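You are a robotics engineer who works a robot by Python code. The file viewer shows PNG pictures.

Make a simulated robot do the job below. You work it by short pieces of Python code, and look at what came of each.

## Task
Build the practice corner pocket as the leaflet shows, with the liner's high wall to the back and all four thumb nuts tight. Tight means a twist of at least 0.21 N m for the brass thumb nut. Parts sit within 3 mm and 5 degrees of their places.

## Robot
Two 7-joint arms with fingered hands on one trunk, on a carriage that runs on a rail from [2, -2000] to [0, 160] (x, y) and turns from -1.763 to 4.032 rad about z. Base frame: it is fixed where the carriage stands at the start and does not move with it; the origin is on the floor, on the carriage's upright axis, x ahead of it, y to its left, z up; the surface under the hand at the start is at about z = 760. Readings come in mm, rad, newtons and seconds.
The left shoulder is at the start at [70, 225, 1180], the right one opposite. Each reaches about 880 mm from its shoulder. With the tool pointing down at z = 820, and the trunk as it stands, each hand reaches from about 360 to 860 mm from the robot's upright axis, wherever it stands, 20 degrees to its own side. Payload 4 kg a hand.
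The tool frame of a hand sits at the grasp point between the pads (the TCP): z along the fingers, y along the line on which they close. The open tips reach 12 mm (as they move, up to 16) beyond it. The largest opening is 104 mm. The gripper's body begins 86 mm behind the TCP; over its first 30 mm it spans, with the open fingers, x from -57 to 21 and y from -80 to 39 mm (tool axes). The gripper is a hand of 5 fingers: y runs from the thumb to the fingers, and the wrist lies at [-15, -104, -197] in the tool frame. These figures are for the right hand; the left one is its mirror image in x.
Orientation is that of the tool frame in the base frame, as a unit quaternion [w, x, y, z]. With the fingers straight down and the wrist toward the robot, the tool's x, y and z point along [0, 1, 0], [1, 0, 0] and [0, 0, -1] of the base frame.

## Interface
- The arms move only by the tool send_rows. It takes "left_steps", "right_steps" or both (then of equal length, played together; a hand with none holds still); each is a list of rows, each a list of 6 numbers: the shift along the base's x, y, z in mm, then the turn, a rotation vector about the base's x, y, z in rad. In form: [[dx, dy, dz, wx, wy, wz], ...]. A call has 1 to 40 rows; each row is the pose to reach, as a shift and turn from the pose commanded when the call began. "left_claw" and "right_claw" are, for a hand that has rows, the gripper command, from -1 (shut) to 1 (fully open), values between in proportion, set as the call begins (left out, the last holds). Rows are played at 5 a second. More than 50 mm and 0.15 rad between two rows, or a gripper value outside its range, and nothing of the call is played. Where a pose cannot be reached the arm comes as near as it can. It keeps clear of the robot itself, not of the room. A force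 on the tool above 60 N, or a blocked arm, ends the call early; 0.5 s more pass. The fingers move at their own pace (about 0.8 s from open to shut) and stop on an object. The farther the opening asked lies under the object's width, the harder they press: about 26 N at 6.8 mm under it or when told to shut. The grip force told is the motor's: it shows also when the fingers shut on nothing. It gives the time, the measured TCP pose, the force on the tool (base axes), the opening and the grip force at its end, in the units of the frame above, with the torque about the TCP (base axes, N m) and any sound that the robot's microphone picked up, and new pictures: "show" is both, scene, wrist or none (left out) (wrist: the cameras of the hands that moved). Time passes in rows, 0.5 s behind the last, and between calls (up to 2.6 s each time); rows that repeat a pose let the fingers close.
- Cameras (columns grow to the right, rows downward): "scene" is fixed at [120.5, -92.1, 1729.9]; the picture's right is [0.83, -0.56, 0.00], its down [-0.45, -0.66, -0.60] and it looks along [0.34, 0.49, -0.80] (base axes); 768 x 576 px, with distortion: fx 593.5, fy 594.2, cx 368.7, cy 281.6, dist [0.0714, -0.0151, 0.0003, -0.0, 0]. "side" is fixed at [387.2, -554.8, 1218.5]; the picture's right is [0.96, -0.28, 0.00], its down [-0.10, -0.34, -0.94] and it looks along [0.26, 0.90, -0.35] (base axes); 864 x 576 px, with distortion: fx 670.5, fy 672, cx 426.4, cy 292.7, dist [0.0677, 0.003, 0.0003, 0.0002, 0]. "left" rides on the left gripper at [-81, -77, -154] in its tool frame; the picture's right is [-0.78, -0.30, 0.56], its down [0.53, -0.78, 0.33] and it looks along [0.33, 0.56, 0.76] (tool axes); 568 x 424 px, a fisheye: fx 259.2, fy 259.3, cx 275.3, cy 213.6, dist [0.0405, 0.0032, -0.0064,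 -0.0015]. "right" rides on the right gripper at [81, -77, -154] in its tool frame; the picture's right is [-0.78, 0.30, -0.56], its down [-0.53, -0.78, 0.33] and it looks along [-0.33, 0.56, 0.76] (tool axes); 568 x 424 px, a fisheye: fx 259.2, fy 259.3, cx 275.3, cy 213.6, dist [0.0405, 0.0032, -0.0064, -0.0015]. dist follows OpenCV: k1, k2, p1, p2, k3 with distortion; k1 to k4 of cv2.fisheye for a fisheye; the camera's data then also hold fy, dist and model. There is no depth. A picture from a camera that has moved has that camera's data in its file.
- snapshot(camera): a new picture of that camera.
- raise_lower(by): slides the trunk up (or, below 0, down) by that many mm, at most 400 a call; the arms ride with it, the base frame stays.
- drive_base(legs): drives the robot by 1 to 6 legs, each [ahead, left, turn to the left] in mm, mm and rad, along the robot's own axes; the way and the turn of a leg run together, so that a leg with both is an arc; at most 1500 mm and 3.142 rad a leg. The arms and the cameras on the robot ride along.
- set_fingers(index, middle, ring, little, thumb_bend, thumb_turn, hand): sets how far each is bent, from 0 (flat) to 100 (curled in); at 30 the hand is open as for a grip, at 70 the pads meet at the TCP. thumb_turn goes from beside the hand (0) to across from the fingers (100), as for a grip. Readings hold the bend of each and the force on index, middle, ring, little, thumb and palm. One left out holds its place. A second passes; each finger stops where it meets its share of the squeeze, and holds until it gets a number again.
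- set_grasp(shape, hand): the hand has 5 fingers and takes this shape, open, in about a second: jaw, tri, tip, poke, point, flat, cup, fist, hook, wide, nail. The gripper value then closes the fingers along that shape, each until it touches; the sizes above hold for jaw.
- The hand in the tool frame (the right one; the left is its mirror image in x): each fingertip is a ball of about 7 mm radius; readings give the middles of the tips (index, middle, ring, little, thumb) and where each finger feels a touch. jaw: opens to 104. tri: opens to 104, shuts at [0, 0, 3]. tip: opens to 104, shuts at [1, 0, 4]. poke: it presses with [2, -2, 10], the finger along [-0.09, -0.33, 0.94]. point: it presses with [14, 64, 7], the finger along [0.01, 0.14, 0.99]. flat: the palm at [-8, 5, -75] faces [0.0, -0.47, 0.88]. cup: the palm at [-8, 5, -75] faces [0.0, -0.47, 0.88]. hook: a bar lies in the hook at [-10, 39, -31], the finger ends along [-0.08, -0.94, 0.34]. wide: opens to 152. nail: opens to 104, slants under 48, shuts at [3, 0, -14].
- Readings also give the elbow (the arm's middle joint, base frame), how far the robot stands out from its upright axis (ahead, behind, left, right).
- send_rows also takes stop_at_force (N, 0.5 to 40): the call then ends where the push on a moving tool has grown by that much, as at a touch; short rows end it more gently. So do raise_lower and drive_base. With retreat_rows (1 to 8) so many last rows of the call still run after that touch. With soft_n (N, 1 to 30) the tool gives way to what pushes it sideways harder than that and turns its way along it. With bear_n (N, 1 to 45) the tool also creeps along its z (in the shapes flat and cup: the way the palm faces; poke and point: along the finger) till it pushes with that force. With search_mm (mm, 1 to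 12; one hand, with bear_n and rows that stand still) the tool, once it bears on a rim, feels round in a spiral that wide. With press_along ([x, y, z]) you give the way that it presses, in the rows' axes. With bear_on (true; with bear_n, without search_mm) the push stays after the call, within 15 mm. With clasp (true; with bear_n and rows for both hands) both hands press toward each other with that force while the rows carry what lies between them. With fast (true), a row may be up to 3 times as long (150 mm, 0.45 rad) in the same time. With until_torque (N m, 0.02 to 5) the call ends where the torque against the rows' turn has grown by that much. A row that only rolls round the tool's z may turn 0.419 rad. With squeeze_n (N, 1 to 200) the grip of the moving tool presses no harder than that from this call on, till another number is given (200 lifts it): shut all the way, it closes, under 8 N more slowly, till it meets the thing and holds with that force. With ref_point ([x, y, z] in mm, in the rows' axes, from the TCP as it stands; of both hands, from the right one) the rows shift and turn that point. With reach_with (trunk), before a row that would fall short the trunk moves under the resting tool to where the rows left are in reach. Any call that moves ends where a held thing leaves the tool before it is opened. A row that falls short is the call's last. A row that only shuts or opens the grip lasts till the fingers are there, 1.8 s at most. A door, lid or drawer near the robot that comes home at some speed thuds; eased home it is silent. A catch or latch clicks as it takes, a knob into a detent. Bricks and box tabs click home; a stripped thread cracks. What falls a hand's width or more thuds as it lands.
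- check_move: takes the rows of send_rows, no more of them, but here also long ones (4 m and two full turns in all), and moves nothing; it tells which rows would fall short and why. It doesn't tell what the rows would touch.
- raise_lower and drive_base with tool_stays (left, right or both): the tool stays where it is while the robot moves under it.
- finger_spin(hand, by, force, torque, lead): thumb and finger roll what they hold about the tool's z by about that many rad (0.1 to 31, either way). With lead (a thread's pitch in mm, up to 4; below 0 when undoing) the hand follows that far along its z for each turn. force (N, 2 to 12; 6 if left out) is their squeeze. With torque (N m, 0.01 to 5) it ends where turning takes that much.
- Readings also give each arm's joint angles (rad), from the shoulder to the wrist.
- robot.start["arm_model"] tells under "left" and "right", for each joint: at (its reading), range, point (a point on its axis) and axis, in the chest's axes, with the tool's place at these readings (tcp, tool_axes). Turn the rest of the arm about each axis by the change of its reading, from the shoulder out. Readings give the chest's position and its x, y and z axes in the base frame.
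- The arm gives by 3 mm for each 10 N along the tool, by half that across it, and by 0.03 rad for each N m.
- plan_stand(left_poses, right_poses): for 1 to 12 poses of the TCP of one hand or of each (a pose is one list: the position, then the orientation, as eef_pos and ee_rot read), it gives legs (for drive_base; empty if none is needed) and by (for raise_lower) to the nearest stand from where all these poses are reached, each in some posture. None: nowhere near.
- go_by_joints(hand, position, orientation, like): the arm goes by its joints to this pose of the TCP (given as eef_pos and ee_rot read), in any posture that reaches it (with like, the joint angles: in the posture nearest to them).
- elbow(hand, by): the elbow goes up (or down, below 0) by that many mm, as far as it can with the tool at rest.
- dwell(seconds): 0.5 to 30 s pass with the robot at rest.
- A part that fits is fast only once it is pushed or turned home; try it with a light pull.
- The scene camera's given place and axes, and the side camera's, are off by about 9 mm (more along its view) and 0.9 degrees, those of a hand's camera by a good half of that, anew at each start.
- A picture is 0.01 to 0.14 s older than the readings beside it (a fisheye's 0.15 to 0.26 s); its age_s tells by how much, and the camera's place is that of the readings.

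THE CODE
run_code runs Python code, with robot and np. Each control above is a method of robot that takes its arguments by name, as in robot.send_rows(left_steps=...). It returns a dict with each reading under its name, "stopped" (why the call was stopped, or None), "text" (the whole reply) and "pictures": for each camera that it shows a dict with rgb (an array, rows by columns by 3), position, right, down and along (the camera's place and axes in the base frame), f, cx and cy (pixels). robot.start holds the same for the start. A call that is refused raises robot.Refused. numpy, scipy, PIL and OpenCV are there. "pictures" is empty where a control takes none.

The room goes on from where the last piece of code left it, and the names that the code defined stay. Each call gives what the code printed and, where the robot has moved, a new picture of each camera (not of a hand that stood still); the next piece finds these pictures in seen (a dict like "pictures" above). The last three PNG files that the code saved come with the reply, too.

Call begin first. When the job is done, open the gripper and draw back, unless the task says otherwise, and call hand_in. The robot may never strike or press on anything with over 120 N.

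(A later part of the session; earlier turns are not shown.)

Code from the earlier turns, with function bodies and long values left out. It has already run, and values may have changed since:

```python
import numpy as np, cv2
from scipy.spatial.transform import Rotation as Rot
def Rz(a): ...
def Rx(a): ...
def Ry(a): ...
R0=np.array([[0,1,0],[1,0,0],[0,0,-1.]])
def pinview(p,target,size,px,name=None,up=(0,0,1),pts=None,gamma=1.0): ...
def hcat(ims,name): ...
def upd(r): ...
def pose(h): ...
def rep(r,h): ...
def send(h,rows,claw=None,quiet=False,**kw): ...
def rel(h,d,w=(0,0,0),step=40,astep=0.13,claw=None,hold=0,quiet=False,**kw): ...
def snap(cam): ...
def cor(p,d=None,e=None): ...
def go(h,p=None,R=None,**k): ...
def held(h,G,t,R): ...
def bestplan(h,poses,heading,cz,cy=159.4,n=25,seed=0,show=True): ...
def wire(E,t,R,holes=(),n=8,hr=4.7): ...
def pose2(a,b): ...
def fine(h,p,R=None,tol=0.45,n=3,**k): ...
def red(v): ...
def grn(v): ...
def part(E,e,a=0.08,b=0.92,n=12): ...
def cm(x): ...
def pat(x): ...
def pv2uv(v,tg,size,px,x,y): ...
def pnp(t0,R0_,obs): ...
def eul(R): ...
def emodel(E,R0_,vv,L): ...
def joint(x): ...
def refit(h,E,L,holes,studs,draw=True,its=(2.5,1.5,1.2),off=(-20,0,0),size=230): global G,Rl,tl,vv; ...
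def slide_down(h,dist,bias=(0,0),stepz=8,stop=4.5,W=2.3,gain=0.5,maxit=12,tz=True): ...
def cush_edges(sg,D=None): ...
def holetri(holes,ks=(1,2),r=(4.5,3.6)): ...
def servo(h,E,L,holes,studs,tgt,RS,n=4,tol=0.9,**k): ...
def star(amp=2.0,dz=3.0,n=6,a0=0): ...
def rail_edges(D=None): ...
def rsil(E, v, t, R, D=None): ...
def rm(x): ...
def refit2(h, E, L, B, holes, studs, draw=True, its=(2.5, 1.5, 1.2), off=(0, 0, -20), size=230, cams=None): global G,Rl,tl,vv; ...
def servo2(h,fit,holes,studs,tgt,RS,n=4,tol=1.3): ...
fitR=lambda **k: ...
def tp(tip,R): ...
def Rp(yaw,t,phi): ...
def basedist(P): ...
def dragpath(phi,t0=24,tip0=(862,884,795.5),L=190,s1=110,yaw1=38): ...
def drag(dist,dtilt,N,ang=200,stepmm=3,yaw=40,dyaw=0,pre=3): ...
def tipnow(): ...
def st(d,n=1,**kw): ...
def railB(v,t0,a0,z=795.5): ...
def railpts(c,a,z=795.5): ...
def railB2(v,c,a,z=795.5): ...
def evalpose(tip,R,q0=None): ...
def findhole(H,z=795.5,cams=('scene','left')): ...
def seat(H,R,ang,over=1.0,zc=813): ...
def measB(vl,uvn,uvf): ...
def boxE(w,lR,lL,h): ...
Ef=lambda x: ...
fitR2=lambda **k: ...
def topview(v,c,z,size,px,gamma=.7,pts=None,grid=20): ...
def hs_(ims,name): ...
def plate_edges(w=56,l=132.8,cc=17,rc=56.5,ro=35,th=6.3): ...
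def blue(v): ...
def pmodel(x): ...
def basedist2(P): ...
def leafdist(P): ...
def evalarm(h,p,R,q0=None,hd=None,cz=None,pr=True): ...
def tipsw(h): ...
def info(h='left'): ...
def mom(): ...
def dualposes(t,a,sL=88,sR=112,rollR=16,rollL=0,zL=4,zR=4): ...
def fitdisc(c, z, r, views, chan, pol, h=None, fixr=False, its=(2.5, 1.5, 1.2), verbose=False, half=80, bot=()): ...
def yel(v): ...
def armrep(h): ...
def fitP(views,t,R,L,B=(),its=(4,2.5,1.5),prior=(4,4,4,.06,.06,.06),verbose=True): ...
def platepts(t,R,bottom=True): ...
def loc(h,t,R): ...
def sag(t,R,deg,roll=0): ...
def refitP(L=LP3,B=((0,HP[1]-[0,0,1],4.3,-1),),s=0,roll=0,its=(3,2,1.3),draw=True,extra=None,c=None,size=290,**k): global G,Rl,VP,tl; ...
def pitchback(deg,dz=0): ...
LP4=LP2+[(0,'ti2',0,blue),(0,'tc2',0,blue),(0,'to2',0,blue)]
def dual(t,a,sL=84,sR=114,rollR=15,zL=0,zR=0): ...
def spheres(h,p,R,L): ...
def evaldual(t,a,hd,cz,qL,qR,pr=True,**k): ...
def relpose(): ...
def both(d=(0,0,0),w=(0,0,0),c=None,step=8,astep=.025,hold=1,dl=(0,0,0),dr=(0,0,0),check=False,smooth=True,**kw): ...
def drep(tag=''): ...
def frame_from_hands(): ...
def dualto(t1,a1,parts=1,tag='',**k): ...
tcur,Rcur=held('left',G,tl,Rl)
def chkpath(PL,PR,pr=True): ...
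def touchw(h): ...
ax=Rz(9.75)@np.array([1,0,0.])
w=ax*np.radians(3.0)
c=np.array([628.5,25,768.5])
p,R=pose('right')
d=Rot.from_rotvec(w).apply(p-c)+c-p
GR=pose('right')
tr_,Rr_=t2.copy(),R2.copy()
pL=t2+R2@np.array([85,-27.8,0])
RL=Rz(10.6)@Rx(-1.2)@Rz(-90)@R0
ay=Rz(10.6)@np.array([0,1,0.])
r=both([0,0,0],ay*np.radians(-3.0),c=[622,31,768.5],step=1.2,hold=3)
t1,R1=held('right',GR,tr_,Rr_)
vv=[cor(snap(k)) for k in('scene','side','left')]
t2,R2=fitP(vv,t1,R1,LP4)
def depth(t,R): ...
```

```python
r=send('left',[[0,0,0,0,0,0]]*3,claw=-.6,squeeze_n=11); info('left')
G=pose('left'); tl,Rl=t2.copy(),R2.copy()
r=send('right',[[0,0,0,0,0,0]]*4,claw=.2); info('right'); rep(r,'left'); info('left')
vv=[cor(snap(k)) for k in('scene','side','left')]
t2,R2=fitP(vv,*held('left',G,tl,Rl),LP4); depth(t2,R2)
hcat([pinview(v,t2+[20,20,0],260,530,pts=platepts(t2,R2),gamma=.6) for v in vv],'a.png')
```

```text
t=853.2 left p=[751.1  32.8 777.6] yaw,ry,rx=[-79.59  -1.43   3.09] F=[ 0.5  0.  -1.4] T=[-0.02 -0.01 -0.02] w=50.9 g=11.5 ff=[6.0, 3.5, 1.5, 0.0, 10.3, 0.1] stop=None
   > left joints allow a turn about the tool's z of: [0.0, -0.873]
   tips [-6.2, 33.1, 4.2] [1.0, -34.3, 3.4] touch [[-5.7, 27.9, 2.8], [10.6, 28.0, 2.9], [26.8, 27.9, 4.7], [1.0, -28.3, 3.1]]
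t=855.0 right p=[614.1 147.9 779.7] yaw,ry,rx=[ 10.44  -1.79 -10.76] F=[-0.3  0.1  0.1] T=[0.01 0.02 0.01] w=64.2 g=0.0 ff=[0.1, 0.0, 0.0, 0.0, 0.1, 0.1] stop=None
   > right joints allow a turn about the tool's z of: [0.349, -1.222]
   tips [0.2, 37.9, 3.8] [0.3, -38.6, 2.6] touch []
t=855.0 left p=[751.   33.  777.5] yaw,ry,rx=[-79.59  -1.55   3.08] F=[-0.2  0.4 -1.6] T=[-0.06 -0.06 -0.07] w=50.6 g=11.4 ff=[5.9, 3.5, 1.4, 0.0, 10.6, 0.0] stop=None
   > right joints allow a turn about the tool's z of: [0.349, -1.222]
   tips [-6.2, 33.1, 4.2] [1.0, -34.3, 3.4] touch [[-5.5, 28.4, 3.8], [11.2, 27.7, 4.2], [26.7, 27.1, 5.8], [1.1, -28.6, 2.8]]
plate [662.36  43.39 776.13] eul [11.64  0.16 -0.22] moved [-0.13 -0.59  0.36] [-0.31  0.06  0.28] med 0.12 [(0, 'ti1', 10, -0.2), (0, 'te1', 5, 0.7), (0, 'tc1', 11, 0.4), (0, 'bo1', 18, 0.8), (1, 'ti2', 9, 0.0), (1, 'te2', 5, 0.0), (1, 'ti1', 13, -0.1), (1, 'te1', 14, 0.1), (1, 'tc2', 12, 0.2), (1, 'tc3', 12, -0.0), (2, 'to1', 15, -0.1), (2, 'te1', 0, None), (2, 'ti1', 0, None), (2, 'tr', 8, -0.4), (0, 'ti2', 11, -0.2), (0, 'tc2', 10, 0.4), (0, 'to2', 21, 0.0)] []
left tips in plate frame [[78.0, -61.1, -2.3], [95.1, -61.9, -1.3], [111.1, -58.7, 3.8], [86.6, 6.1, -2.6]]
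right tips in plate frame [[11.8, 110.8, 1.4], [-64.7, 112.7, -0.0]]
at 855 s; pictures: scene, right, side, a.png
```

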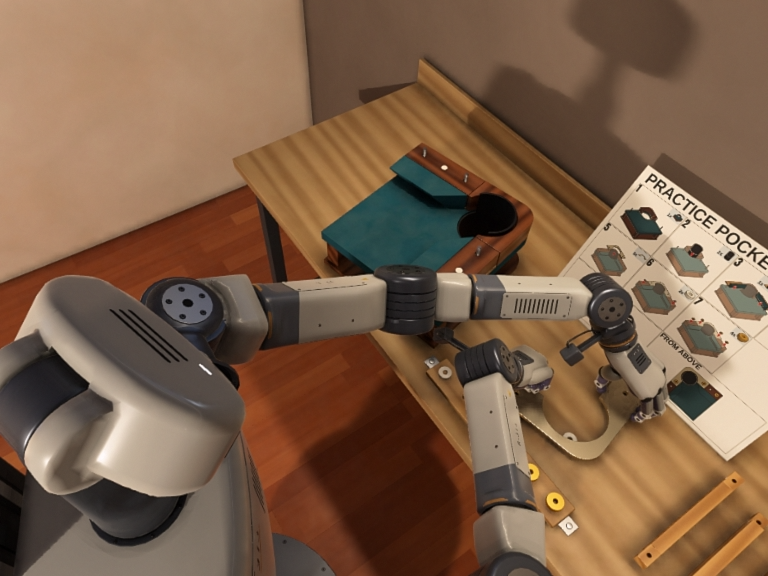

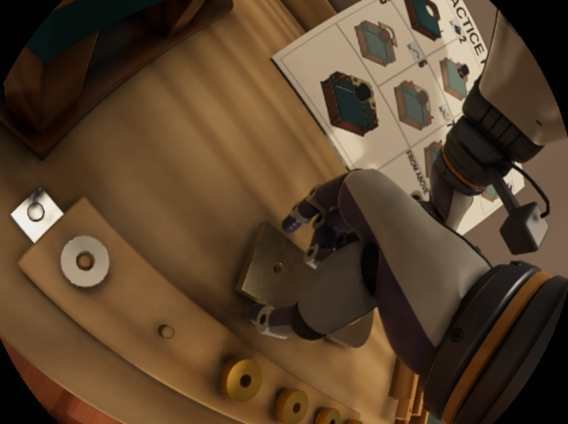

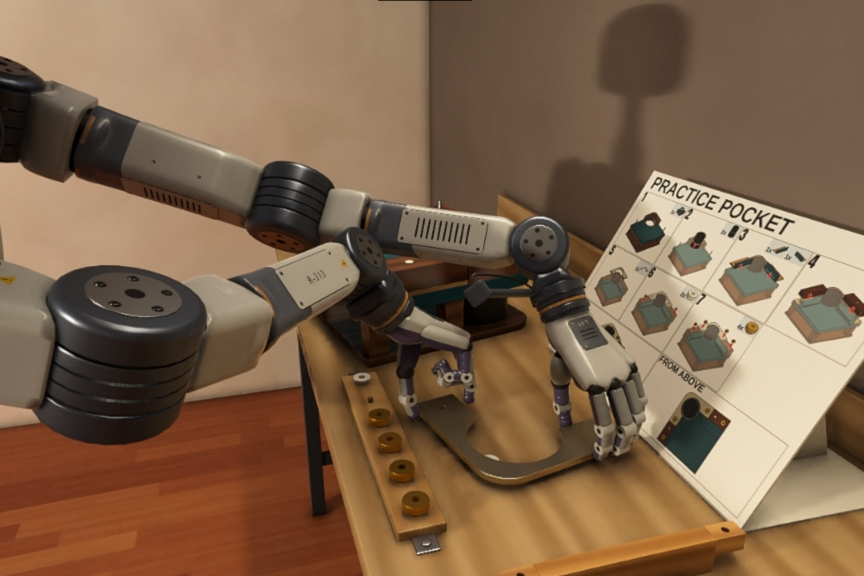

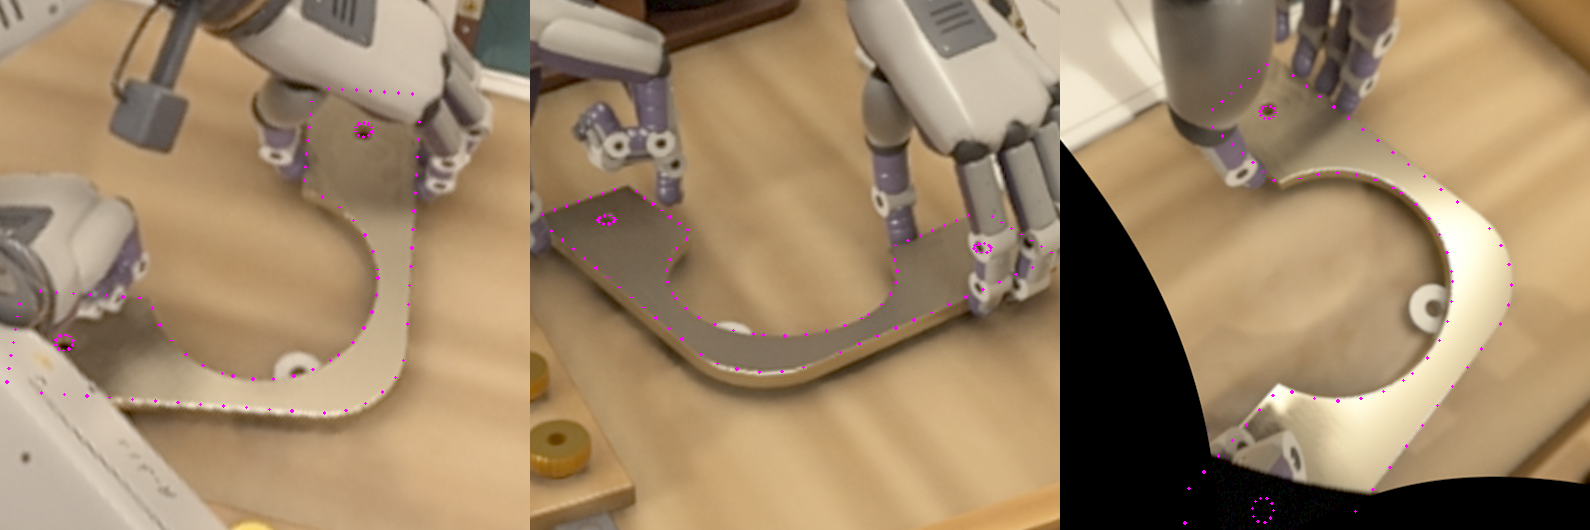

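```python
pR=t2+R2@np.array([-27.4,113,0]); RR=Rz(11.6)@Ry(-.5)@Rx(-14)@R0; print(pR)
for i in range(2):
    go('right',[pR[0],pR[1],pR[2]-1.2],RR,step=2,astep=.03,hold=2,stop_at_force=3)
depth(t2,R2)
r=send('right',[[0,0,0,0,0,0]]*5,claw=-.6,squeeze_n=7); 
r=send('right',[[0,0,0,0,0,0]]*2,claw=-.6,squeeze_n=11); info('right'); rep(r,'left')
vv=[cor(snap(k)) for k in('scene','side','left')]
t2,R2=fitP(vv,*held('left',G,tl,Rl),LP4); depth(t2,R2)
```

```text
[612.72 148.54 775.78]
t=856.2 right p=[611.9 147.9 775.4] yaw,ry,rx=[ 11.43  -0.57 -13.93] F=[-1.3 -0.3  0.9] T=[ 0.01 -0.02  0.01] w=64.2 g=0.0 ff=[0.1, 0.1, 0.1, 0.0, 0.0, 0.0] stop=None
   > right joints allow a turn about the tool's z of: [0.349, -1.047]
t=857.0 right p=[612.8 148.3 773.9] yaw,ry,rx=[ 11.27  -0.59 -13.93] F=[ 0.2 -0.1  0.2] T=[ 0.01 -0.04  0.01] w=64.2 g=0.1 ff=[0.0, 0.0, 0.0, 0.0, 0.0, 0.0] stop=None
   > right joints allow a turn about the tool's z of: [0.349, -1.047]
left tips in plate frame [[78.1, -61.3, -2.2], [95.1, -62.1, -1.2], [111.1, -58.8, 3.9], [86.5, 5.9, -2.5]]
right tips in plate frame [[10.6, 111.8, -5.1], [-65.9, 112.7, -5.0]]
t=858.7 right p=[612.9 148.3 773.9] yaw,ry,rx=[ 11.27  -0.59 -13.93] F=[ 0.4 -0.2  0.9] T=[ 0.   -0.02  0.01] w=52.6 g=6.8 ff=[6.7, 0.1, 0.1, 0.1, 6.5, 0.0] stop=None
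   > right joints allow a turn about the tool's z of: [0.349, -1.047]
t=859.3 right p=[612.8 148.5 773.9] yaw,ry,rx=[ 11.41  -0.41 -13.92] F=[-0.1  0.2  0.2] T=[-0.04 -0.01  0.02] w=51.4 g=11.4 ff=[10.2, 0.0, 0.1, 0.0, 10.0, 0.1] stop=None
   > right joints allow a turn about the tool's z of: [0.349, -1.047]
   tips [0.0, 33.2, 3.7] [-0.4, -32.7, 3.0] touch [[-0.2, 29.4, 4.4], [-0.2, -29.4, 2.8]]
t=859.3 left p=[751.1  32.9 777.5] yaw,ry,rx=[-79.48  -1.55   3.08] F=[ 0.8 -0.3 -1.7] T=[-0.06 -0.04  0.  ] w=50.5 g=11.2 ff=[6.0, 3.5, 1.4, 0.0, 10.4, 0.0] stop=None
   > right joints allow a turn about the tool's z of: [0.349, -1.047]
plate [662.56  43.45 776.21] eul [11.49  0.08 -0.15] moved [-0.01 -0.25  0.44] [-0.23 -0.01  0.02] med 0.15 [(0, 'ti1', 9, 0.2), (0, 'te1', 12, 0.3), (0, 'tc1', 11, 0.4), (0, 'bo1', 20, 0.8), (1, 'ti2', 9, 0.1), (1, 'te2', 6, -0.1), (1, 'ti1', 9, -0.5), (1, 'te1', 13, 0.1), (1, 'tc2', 12, 0.3), (1, 'tc3', 12, -0.0), (2, 'to1', 15, -0.2), (2, 'te1', 0, None), (2, 'ti1', 0, None), (2, 'tr', 9, -0.4), (0, 'ti2', 12, -0.3), (0, 'tc2', 10, 0.4), (0, 'to2', 22, 0.1)] []
left tips in plate frame [[78.1, -61.1, -2.4], [95.2, -61.8, -1.4], [111.2, -58.5, 3.7], [86.4, 6.2, -2.8]]
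right tips in plate frame [[5.4, 111.9, -5.4], [-60.5, 111.8, -5.1]]
at 859 s; pictures: scene, right, side
```

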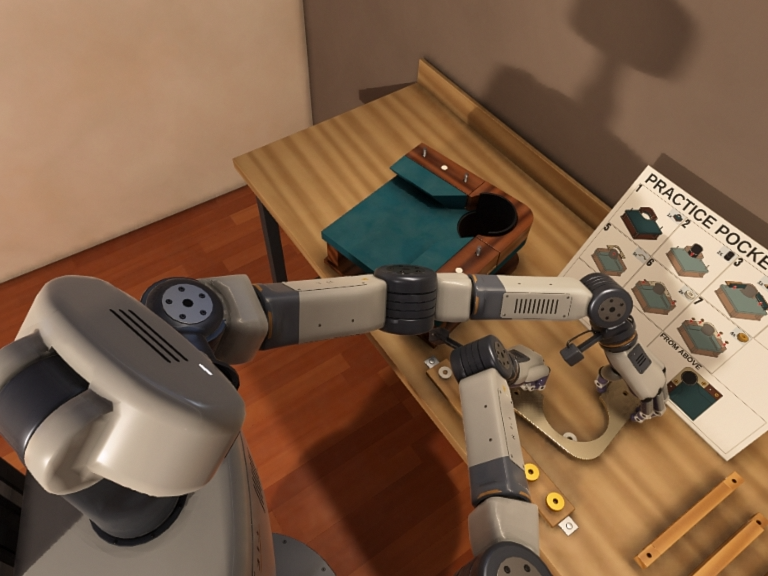

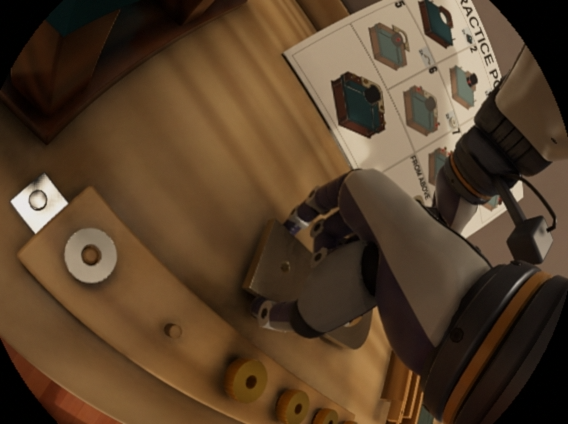

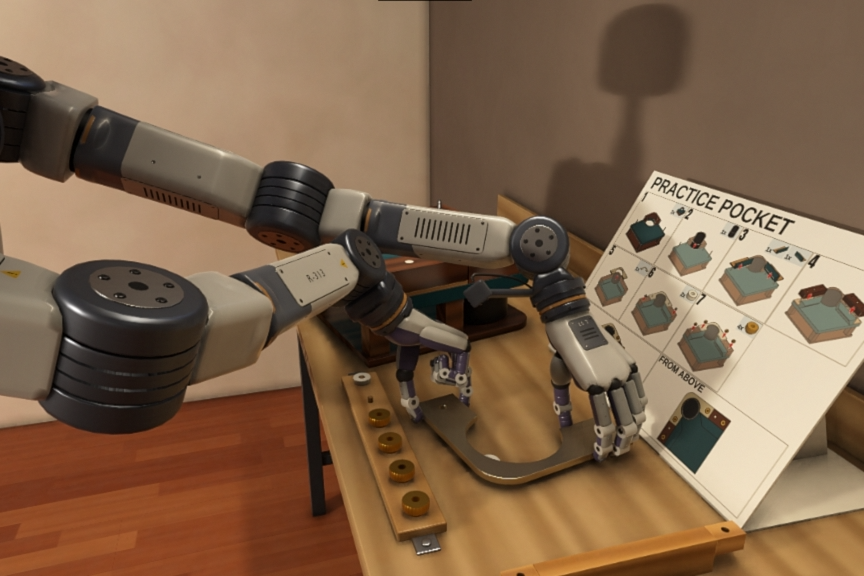

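```python
GR=pose('right'); tr_,Rr_=t2.copy(),R2.copy()
r=send('left',[[0,0,0,0,0,0]]*4,claw=.2); info('left'); rep(r,'right'); info('right')
vv=[cor(snap(k)) for k in('scene','side','left')]
t2,R2=fitP(vv,*held('right',GR,tr_,Rr_),LP4); depth(t2,R2)
```

```text
t=860.9 left p=[750.5  32.  779.4] yaw,ry,rx=[-79.59  -1.42   2.98] F=[-0.6 -0.3 -0.5] T=[ 0.02 -0.01 -0.03] w=62.6 g=0.0 ff=[0.1, 0.0, 0.1, 0.1, 0.1, 0.0] stop=None
   > left joints allow a turn about the tool's z of: [0.0, -0.698]
   tips [-5.3, 38.5, 3.3] [0.4, -39.4, 2.8] touch []
t=860.9 right p=[612.6 148.3 773.4] yaw,ry,rx=[ 11.52  -0.52 -14.26] F=[-0.5 -0.4  0.3] T=[-0.04  0.11  0.02] w=51.0 g=11.3 ff=[10.3, 0.1, 0.0, 0.0, 10.2, 0.0] stop=None
   > left joints allow a turn about the tool's z of: [0.0, -0.698]
   tips [0.0, 33.2, 3.7] [-0.4, -32.7, 3.0] touch [[-0.4, 28.4, 4.0], [-0.6, -29.1, 3.2]]
plate [662.12  43.1  776.49] eul [11.46  0.   -0.48] moved [-0.41 -0.26  0.04] [ 0.01  0.04 -0.14] med 0.22 [(0, 'ti1', 10, -0.2), (0, 'te1', 10, -0.3), (0, 'tc1', 10, 0.2), (0, 'bo1', 19, 1.1), (1, 'ti2', 6, -0.7), (1, 'te2', 5, -0.1), (1, 'ti1', 10, 0.4), (1, 'te1', 13, 0.2), (1, 'tc2', 12, 0.1), (1, 'tc3', 12, 0.6), (2, 'to1', 15, -0.9), (2, 'te1', 0, None), (2, 'ti1', 9, -0.7), (2, 'tr', 12, -0.4), (0, 'ti2', 13, -0.4), (0, 'tc2', 9, 0.2), (0, 'to2', 24, 0.1)] []
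left tips in plate frame [[78.6, -66.9, -0.3], [95.3, -68.0, -0.6], [111.6, -66.9, 5.0], [85.7, 10.9, -0.7]]
right tips in plate frame [[5.6, 112.1, -5.4], [-60.3, 111.8, -5.3]]
at 861 s; pictures: scene, left, side
```

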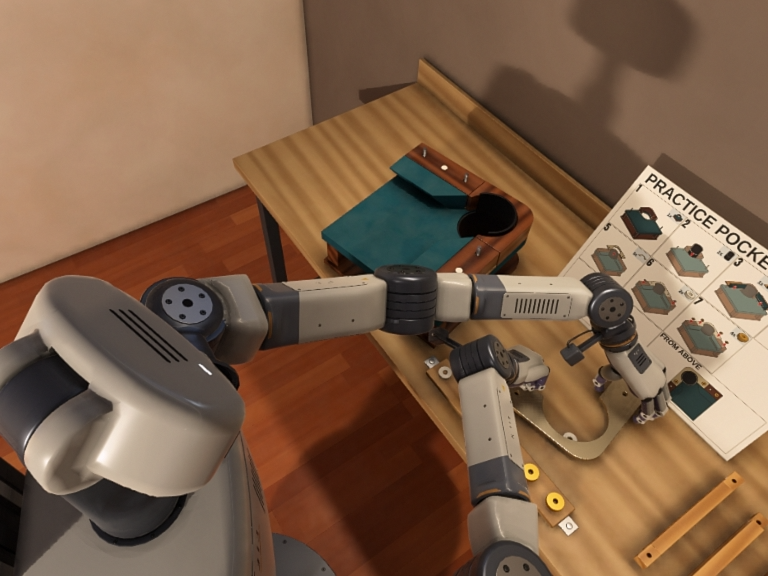

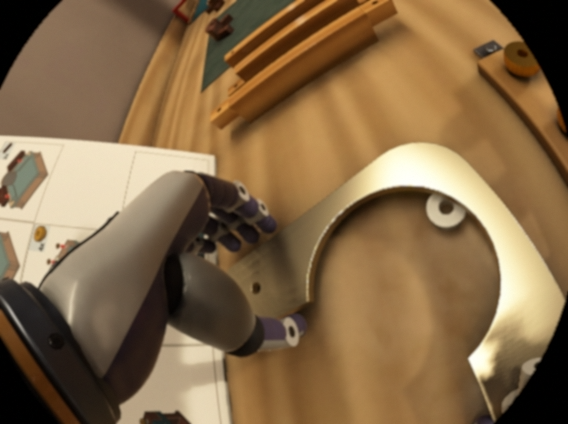

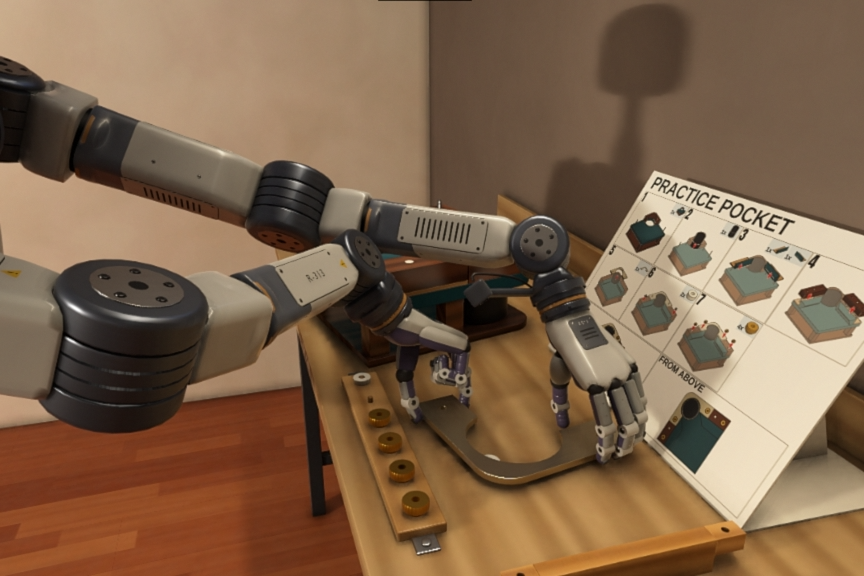

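```python
pL=t2+R2@np.array([85,-27.6,0]); print(pL)
RL=Rz(11.46)@Rx(-.8)@Rz(-90)@R0
for i in range(2):
    go('left',[pL[0],pL[1],pL[2]-1.7],RL,step=2,astep=.03,hold=2,stop_at_force=3)
    depth(t2,R2)
r=send('left',[[0,0,0,0,0,0]]*5,claw=-.6,squeeze_n=7); 
r=send('left',[[0,0,0,0,0,0]]*2,claw=-.6,squeeze_n=11); info('left'); rep(r,'right')
vv=[cor(snap(k)) for k in('scene','side','left')]
t2,R2=fitP(vv,*held('right',GR,tr_,Rr_),LP4); depth(t2,R2)
REL0=relpose(); drep('grip')
```

```text
[750.91  32.94 776.72]
t=862.1 left p=[751.3  32.9 774. ] yaw,ry,rx=[-78.52  -0.71   0.16] F=[-0.4 -0.2 -0.2] T=[0.01 0.02 0.  ] w=62.6 g=0.0 ff=[0.0, 0.1, 0.0, 0.0, 0.1, 0.0] stop=None
   > left joints allow a turn about the tool's z of: [0.0, -0.873]
left tips in plate frame [[80.1, -66.2, -5.9], [96.8, -67.0, -7.0], [113.3, -65.7, -2.2], [85.8, 11.7, -5.7]]
right tips in plate frame [[5.7, 112.1, -5.4], [-60.2, 111.8, -5.3]]
t=862.9 left p=[751.8  32.9 776.3] yaw,ry,rx=[-78.52  -0.71   0.16] F=[ 1.  -0.4  1.2] T=[0.   0.02 0.  ] w=62.6 g=0.0 ff=[0.0, 0.0, 0.0, 0.0, 0.0, 0.1] stop=None
   > left joints allow a turn about the tool's z of: [0.0, -0.873]
left tips in plate frame [[80.6, -66.3, -3.6], [97.3, -67.1, -4.7], [113.8, -65.8, 0.1], [86.3, 11.6, -3.4]]
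right tips in plate frame [[5.7, 112.0, -5.4], [-60.2, 111.7, -5.3]]
t=864.5 left p=[751.9  32.8 776.1] yaw,ry,rx=[-78.52  -0.83   0.26] F=[ 0.1 -0.4 -0.2] T=[-0.07 -0.06 -0.08] w=51.8 g=7.0 ff=[3.5, 2.8, 1.4, 0.1, 6.6, 0.1] stop=None
   > left joints allow a turn about the tool's z of: [0.0, -0.873]
t=865.0 left p=[752.   32.9 776.1] yaw,ry,rx=[-78.64  -0.62   0.4 ] F=[ 1.1 -0.4  1. ] T=[ 0.   -0.06 -0.03] w=51.4 g=11.1 ff=[5.8, 3.5, 1.2, 0.1, 9.5, 0.0] stop=None
   > left joints allow a turn about the tool's z of: [0.0, -0.873]
   tips [-6.3, 33.0, 3.8] [-0.6, -33.6, 3.4] touch [[-6.0, 28.7, 3.8], [10.3, 27.8, 4.0], [28.1, 27.9, 4.1], [-0.3, -28.4, 3.3]]
t=865.0 right p=[612.9 148.3 774.3] yaw,ry,rx=[ 11.49  -0.29 -14.16] F=[-0.5  1.1  0.7] T=[-0.06  0.13  0.04] w=50.9 g=11.3 ff=[10.3, 0.0, 0.1, 0.1, 11.2, 0.1] stop=None
   > left joints allow a turn about the tool's z of: [0.0, -0.873]
plate [662.48  44.06 775.52] eul [11.38  1.35 -0.26] moved [-0.32  0.73 -1.51] [-0.1   1.16 -0.19] med 0.19 [(0, 'ti1', 8, -0.1), (0, 'te1', 11, -0.1), (0, 'tc1', 11, 0.2), (0, 'bo1', 19, 1.0), (1, 'ti2', 9, 0.2), (1, 'te2', 4, -0.9), (1, 'ti1', 9, 0.2), (1, 'te1', 13, 0.1), (1, 'tc2', 12, 0.1), (1, 'tc3', 12, 0.3), (2, 'to1', 7, -1.8), (2, 'te1', 0, None), (2, 'ti1', 8, -0.4), (2, 'tr', 5, -1.5), (0, 'ti2', 13, -0.4), (0, 'tc2', 9, 0.2), (0, 'to2', 21, 0.1)] []
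left tips in plate frame [[79.3, -61.6, -1.3], [96.6, -62.4, -1.4], [112.4, -60.7, 3.3], [85.0, 5.0, -1.2]]
right tips in plate frame [[5.3, 111.2, -4.0], [-60.6, 110.8, -5.1]]
grip rel [0. 0. 0.] [0. 0. 0.] FL [0.66, -0.57, -0.19] FR [-0.73, 0.92, -0.02] w 51.4 50.9 g 11.1 11.3 q2,q4 [0.192, 0.431, -0.246, 1.045] cz 1132
at 865 s; pictures: scene, left, side
```

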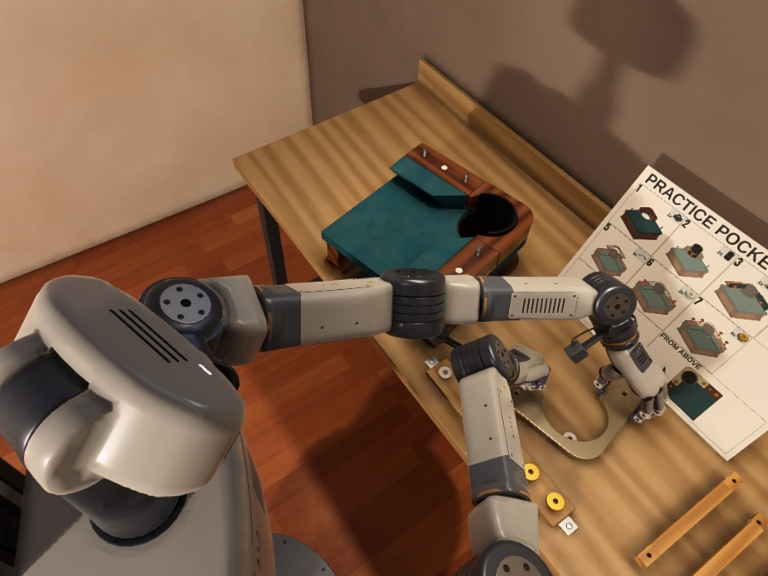

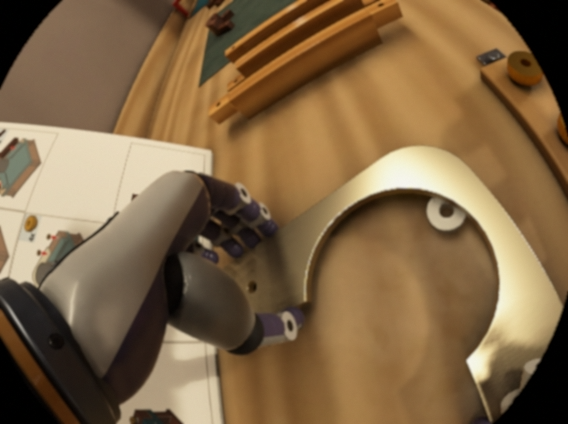

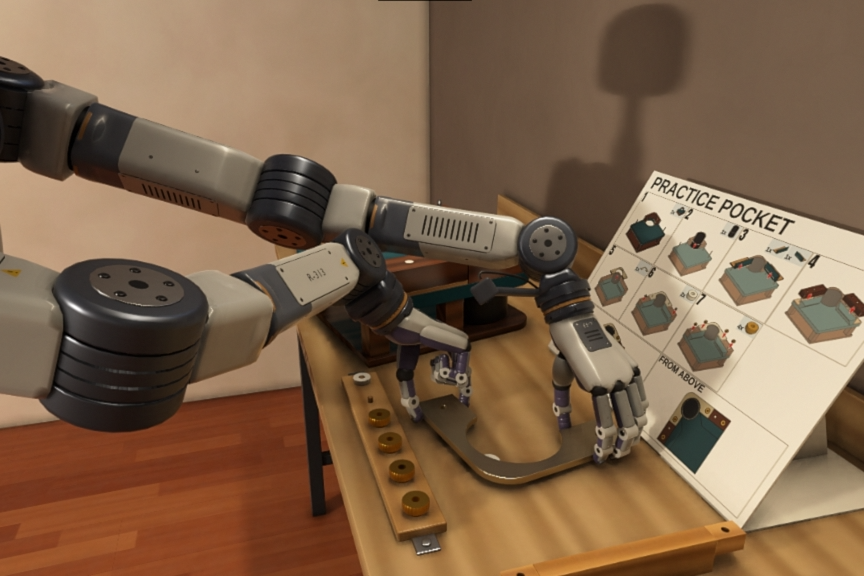

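```python
GR=pose('right'); tr_,Rr_=t2.copy(),R2.copy()
ay=Rz(11.4)@np.array([0,1,0.]); 
r=both([0,0,0],ay*np.radians(-2.0),c=[622,31,768.5],step=1.2,hold=2); drep('lvl')
r=send('right',[[0,0,0,0,0,0]]*2,claw=-.6,squeeze_n=13,quiet=True)
r=send('left',[[0,0,0,0,0,0]]*3,claw=.2,quiet=True)
go('left',[751.2,32.9,773.8],RL,step=2,astep=.03,hold=2,stop_at_force=3)
vv=[cor(snap(k)) for k in('scene','side','left')]
t2,R2=fitP(vv,*held('right',GR,tr_,Rr_),LP4); depth(t2,R2)
```

```text
lvl rel [ 0.6 -0.8  1. ] [-0.2  0.6 -0.1] FL [0.21, -0.62, -0.66] FR [-0.41, 0.9, -0.07] w 51.2 50.9 g 11.4 11.5 q2,q4 [0.227, 0.527, -0.229, 1.084] cz 1132
t=869.4 left p=[751.2  33.8 773.8] yaw,ry,rx=[-78.41  -0.86   0.49] F=[ 0.3 -0.2  0.1] T=[ 0.02 -0.05  0.  ] w=62.5 g=0.0 ff=[0.0, 0.1, 0.0, 0.1, 0.1, 0.1] stop=None
   > left joints allow a turn about the tool's z of: [0.0, -0.873]
plate [662.08  44.05 776.36] eul [11.33  0.08 -0.4 ] moved [ 0.05 -0.05  0.13] [-0.22  0.5  -0.11] med 0.16 [(0, 'ti1', 8, -0.3), (0, 'te1', 8, 0.2), (0, 'tc1', 10, 0.3), (0, 'bo1', 21, 1.0), (1, 'ti2', 10, -0.1), (1, 'te2', 4, 0.2), (1, 'ti1', 9, 0.1), (1, 'te1', 13, 0.1), (1, 'tc2', 12, 0.1), (1, 'tc3', 12, 0.3), (2, 'to1', 9, -1.4), (2, 'te1', 0, None), (2, 'ti1', 9, -0.5), (2, 'tr', 9, -0.4), (0, 'ti2', 12, -0.5), (0, 'tc2', 12, 0.2), (0, 'to2', 24, -0.0)] []
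left tips in plate frame [[79.3, -65.7, -6.9], [96.2, -66.2, -6.4], [112.6, -66.4, -2.9], [85.3, 11.6, -5.5]]
right tips in plate frame [[5.1, 111.2, -3.9], [-60.8, 110.8, -5.6]]
at 869 s; pictures: scene, left, side
```

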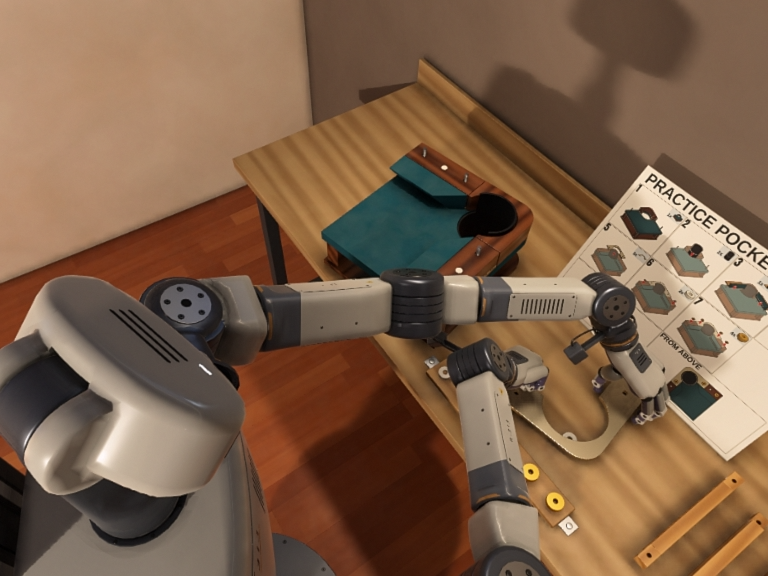

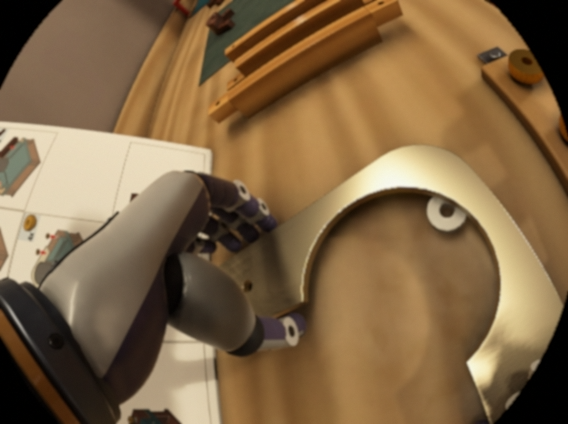

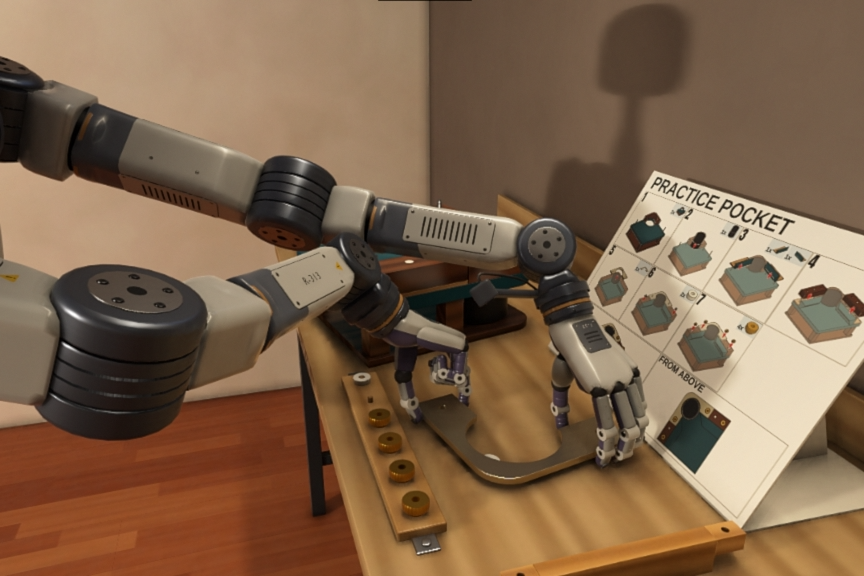

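```python
r=send('left',[[0,0,0,0,0,0]]*5,claw=-.6,squeeze_n=7); 
r=send('left',[[0,0,0,0,0,0]]*2,claw=-.6,squeeze_n=12); info('left'); rep(r,'right')
vv=[cor(snap(k)) for k in('scene','side','left')]
t2,R2=fitP(vv,t2,R2,LP4); depth(t2,R2)
REL0=relpose(); drep('grip')
hcat([pinview(v,t2+[20,20,0],260,530,pts=platepts(t2,R2),gamma=.6) for v in vv],'a.png')
```

```text
t=871.0 left p=[751.1  34.  773.8] yaw,ry,rx=[-78.41  -0.74   0.5 ] F=[-0.3  0.2  0. ] T=[ 0.01 -0.02 -0.04] w=52.3 g=6.9 ff=[3.7, 1.7, 1.6, 0.0, 7.1, 0.1] stop=None
   > left joints allow a turn about the tool's z of: [0.0, -0.873]
t=871.6 left p=[751.1  34.1 773.7] yaw,ry,rx=[-78.53  -0.74   0.5 ] F=[-0.1  0.5 -0.1] T=[0.   0.   0.01] w=51.3 g=12.5 ff=[6.2, 3.7, 1.9, 0.1, 11.8, 0.0] stop=None
   > left joints allow a turn about the tool's z of: [0.0, -0.873]
   tips [-5.7, 32.9, 3.8] [-0.1, -35.4, 2.8] touch [[-6.5, 27.8, 4.4], [10.5, 27.9, 3.8], [27.0, 28.4, -0.1], [-0.4, -29.7, 3.2]]
t=871.6 right p=[612.4 148.5 774.2] yaw,ry,rx=[ 11.56  -2.16 -14.27] F=[0.1 0.9 0. ] T=[-0.01  0.15  0.01] w=50.8 g=12.9 ff=[12.2, 0.0, 0.1, 0.0, 12.8, 0.1] stop=None
   > left joints allow a turn about the tool's z of: [0.0, -0.873]
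plate [661.99  44.53 776.42] eul [11.33 -0.11 -0.44] moved [-0.09  0.48  0.05] [-0.01 -0.2   0.  ] med 0.16 [(0, 'ti1', 6, 0.3), (0, 'te1', 9, -0.4), (0, 'tc1', 10, 0.4), (0, 'bo1', 20, 0.9), (1, 'ti2', 12, 0.0), (1, 'te2', 7, -0.1), (1, 'ti1', 9, 0.1), (1, 'te1', 13, 0.1), (1, 'tc2', 12, 0.2), (1, 'tc3', 12, 0.2), (2, 'to1', 8, -1.3), (2, 'te1', 0, None), (2, 'ti1', 9, -0.5), (2, 'tr', 12, -0.3), (0, 'ti2', 11, -0.4), (0, 'tc2', 12, 0.3), (0, 'to2', 22, -0.0)] []
left tips in plate frame [[79.7, -60.6, -6.8], [96.6, -60.6, -6.4], [112.1, -60.7, -2.9], [85.1, 7.7, -6.1]]
right tips in plate frame [[5.1, 110.9, -3.7], [-62.3, 111.9, -5.4]]
grip rel [0. 0. 0.] [0. 0. 0.] FL [0.27, 0.01, -0.09] FR [-0.11, 0.22, -0.18] w 51.3 50.8 g 12.5 12.9 q2,q4 [0.197, 0.445, -0.229, 1.082] cz 1132
at 872 s; pictures: scene, left, side, a.png
```

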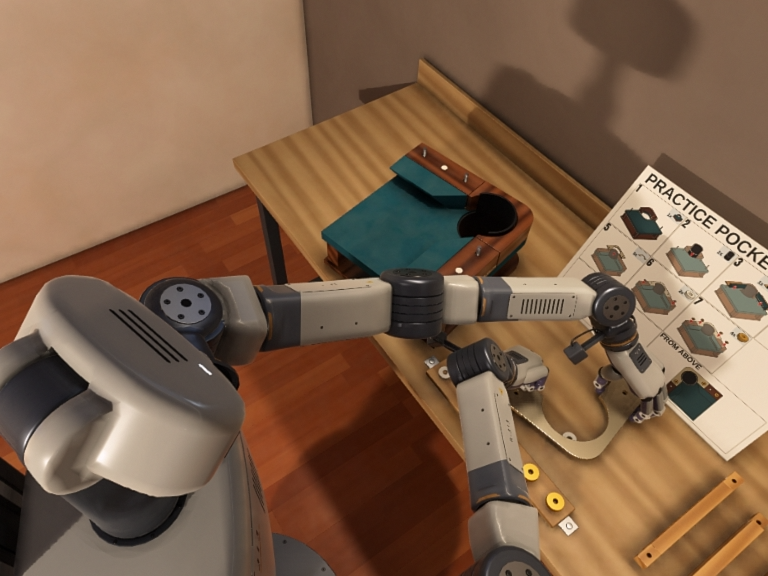

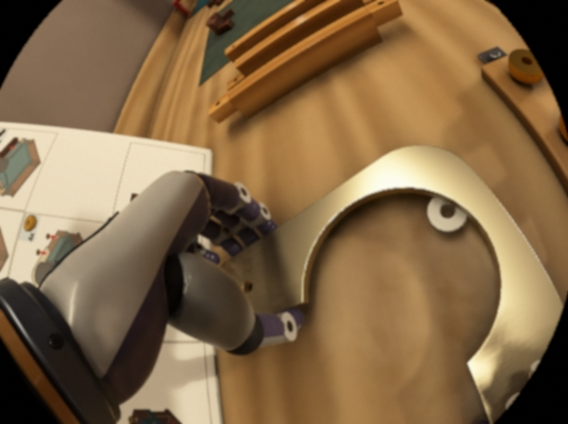

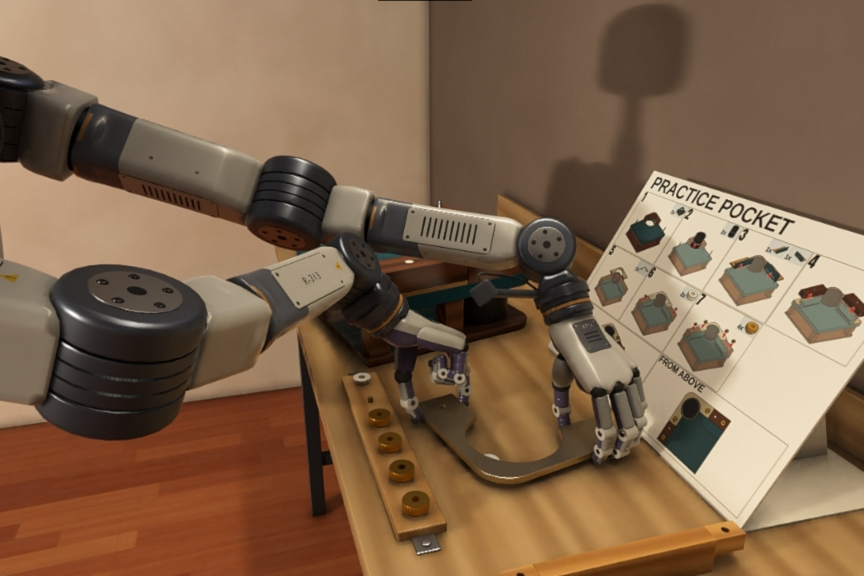

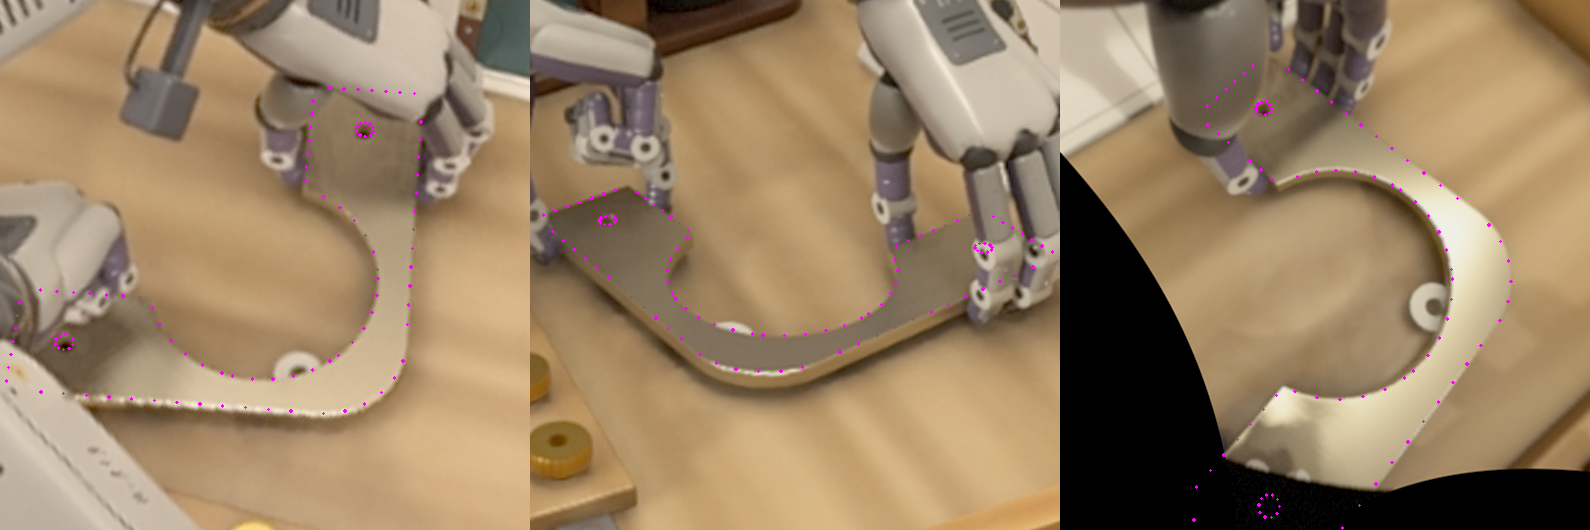

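```python
GL=pose('left'); GR=pose('right'); tG,RG=t2.copy(),R2.copy()
def plate_now():
    tl_,Rl_=held('left',GL,tG,RG); tr,Rr=held('right',GR,tG,RG)
    # best rigid fit of the grip points
    A=np.array([[85,0,-5],[85,-56,-5],[0,111,-5],[-56,111,-5.]]); B=np.vstack([A[:2]@Rl_.T+tl_,A[2:]@Rr.T+tr])
    Q=Rot.align_vectors(B-B.mean(0),A-A.mean(0))[0].as_matrix(); return B.mean(0)-Q@A.mean(0),Q
def frame_from_hands():
    t,R=plate_now(); return t,eul(R)[0]
def look(L=None,cams=('scene','side','left'),size=260,name='a.png',**k):
    vv=[cor(snap(c)) for c in cams]; t,R=plate_now()
    if L is not None: t,R=fitP(vv,t,R,L,**k); depth(t,R)
    hcat([pinview(v,t+R@[20,20,0],size,530,pts=platepts(t,R),gamma=.6) for v in vv],name); return t,R,vv
r=both([0,0,8],step=2,hold=3); drep('lift'); t,R,vv=look(LP4)
r=upd(robot.dwell(seconds=5)); drep('5s'); t,R,vv=look(LP4); info('left'); info('right')
```

```text
lift rel [-1.  -0.5  0.9] [ 0.2  0.5 -0.2] FL [-0.03, -0.53, -1.0] FR [-0.16, 0.3, -1.61] w 51.3 50.8 g 12.0 13.1 q2,q4 [0.206, 0.468, -0.223, 1.1] cz 1132
plate [662.35  44.14 782.86] eul [11.15 -1.55  0.52] moved [-0.49  0.5  -1.13] [ 1.25 -1.08 -0.3 ] med 0.13 [(0, 'ti1', 6, -0.4), (0, 'te1', 10, -0.5), (0, 'tc1', 12, 0.3), (0, 'bo1', 19, 0.7), (1, 'ti2', 12, -0.0), (1, 'te2', 5, 0.2), (1, 'ti1', 11, 0.3), (1, 'te1', 13, 0.0), (1, 'tc2', 12, 0.1), (1, 'tc3', 12, 0.1), (2, 'to1', 5, -1.4), (2, 'te1', 0, None), (2, 'ti1', 9, -0.1), (2, 'tr', 12, 0.2), (0, 'ti2', 6, -0.2), (0, 'tc2', 12, 0.2), (0, 'to2', 20, -0.2)] []
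left tips in plate frame [[80.6, -61.3, -6.3], [97.5, -61.2, -6.5], [113.3, -62.1, -4.1], [85.6, 4.9, -7.2]]
right tips in plate frame [[4.5, 110.7, -4.6], [-63.0, 111.2, -4.8]]
5s rel [-1.3 -0.4  0.8] [ 0.2  0.5 -0.1] FL [0.7, -0.51, -1.17] FR [-0.74, 0.33, -1.47] w 50.8 50.5 g 11.6 13.0 q2,q4 [0.204, 0.468, -0.223, 1.1] cz 1132
plate [662.4   43.93 782.75] eul [11.13 -1.49  0.71] moved [-0.41  0.33 -1.27] [ 1.4  -1.   -0.29] med 0.12 [(0, 'ti1', 9, -0.5), (0, 'te1', 9, -0.3), (0, 'tc1', 11, 0.3), (0, 'bo1', 20, 0.7), (1, 'ti2', 10, -0.1), (1, 'te2', 5, 0.0), (1, 'ti1', 11, 0.2), (1, 'te1', 13, 0.0), (1, 'tc2', 12, 0.1), (1, 'tc3', 12, 0.1), (2, 'to1', 5, -1.4), (2, 'te1', 0, None), (2, 'ti1', 9, -0.1), (2, 'tr', 11, 0.2), (0, 'ti2', 8, -0.3), (0, 'tc2', 11, 0.3), (0, 'to2', 20, -0.1)] []
left tips in plate frame [[80.5, -61.1, -5.9], [97.4, -61.7, -7.3], [113.3, -62.0, -3.7], [85.6, 5.1, -7.0]]
right tips in plate frame [[4.4, 110.8, -4.8], [-63.0, 111.5, -5.0]]
   tips [-5.7, 32.9, 3.8] [-0.3, -33.3, 3.0] touch [[-6.4, 28.1, 4.2], [10.7, 27.4, 3.9], [26.9, 27.5, -0.6], [-0.3, -28.7, 3.2]]
   tips [0.0, 33.2, 3.7] [1.0, -34.2, 2.7] touch [[0.2, 29.4, 4.0], [0.3, -29.2, 3.7]]
at 878 s; pictures: scene, right, left, side, a.png
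```

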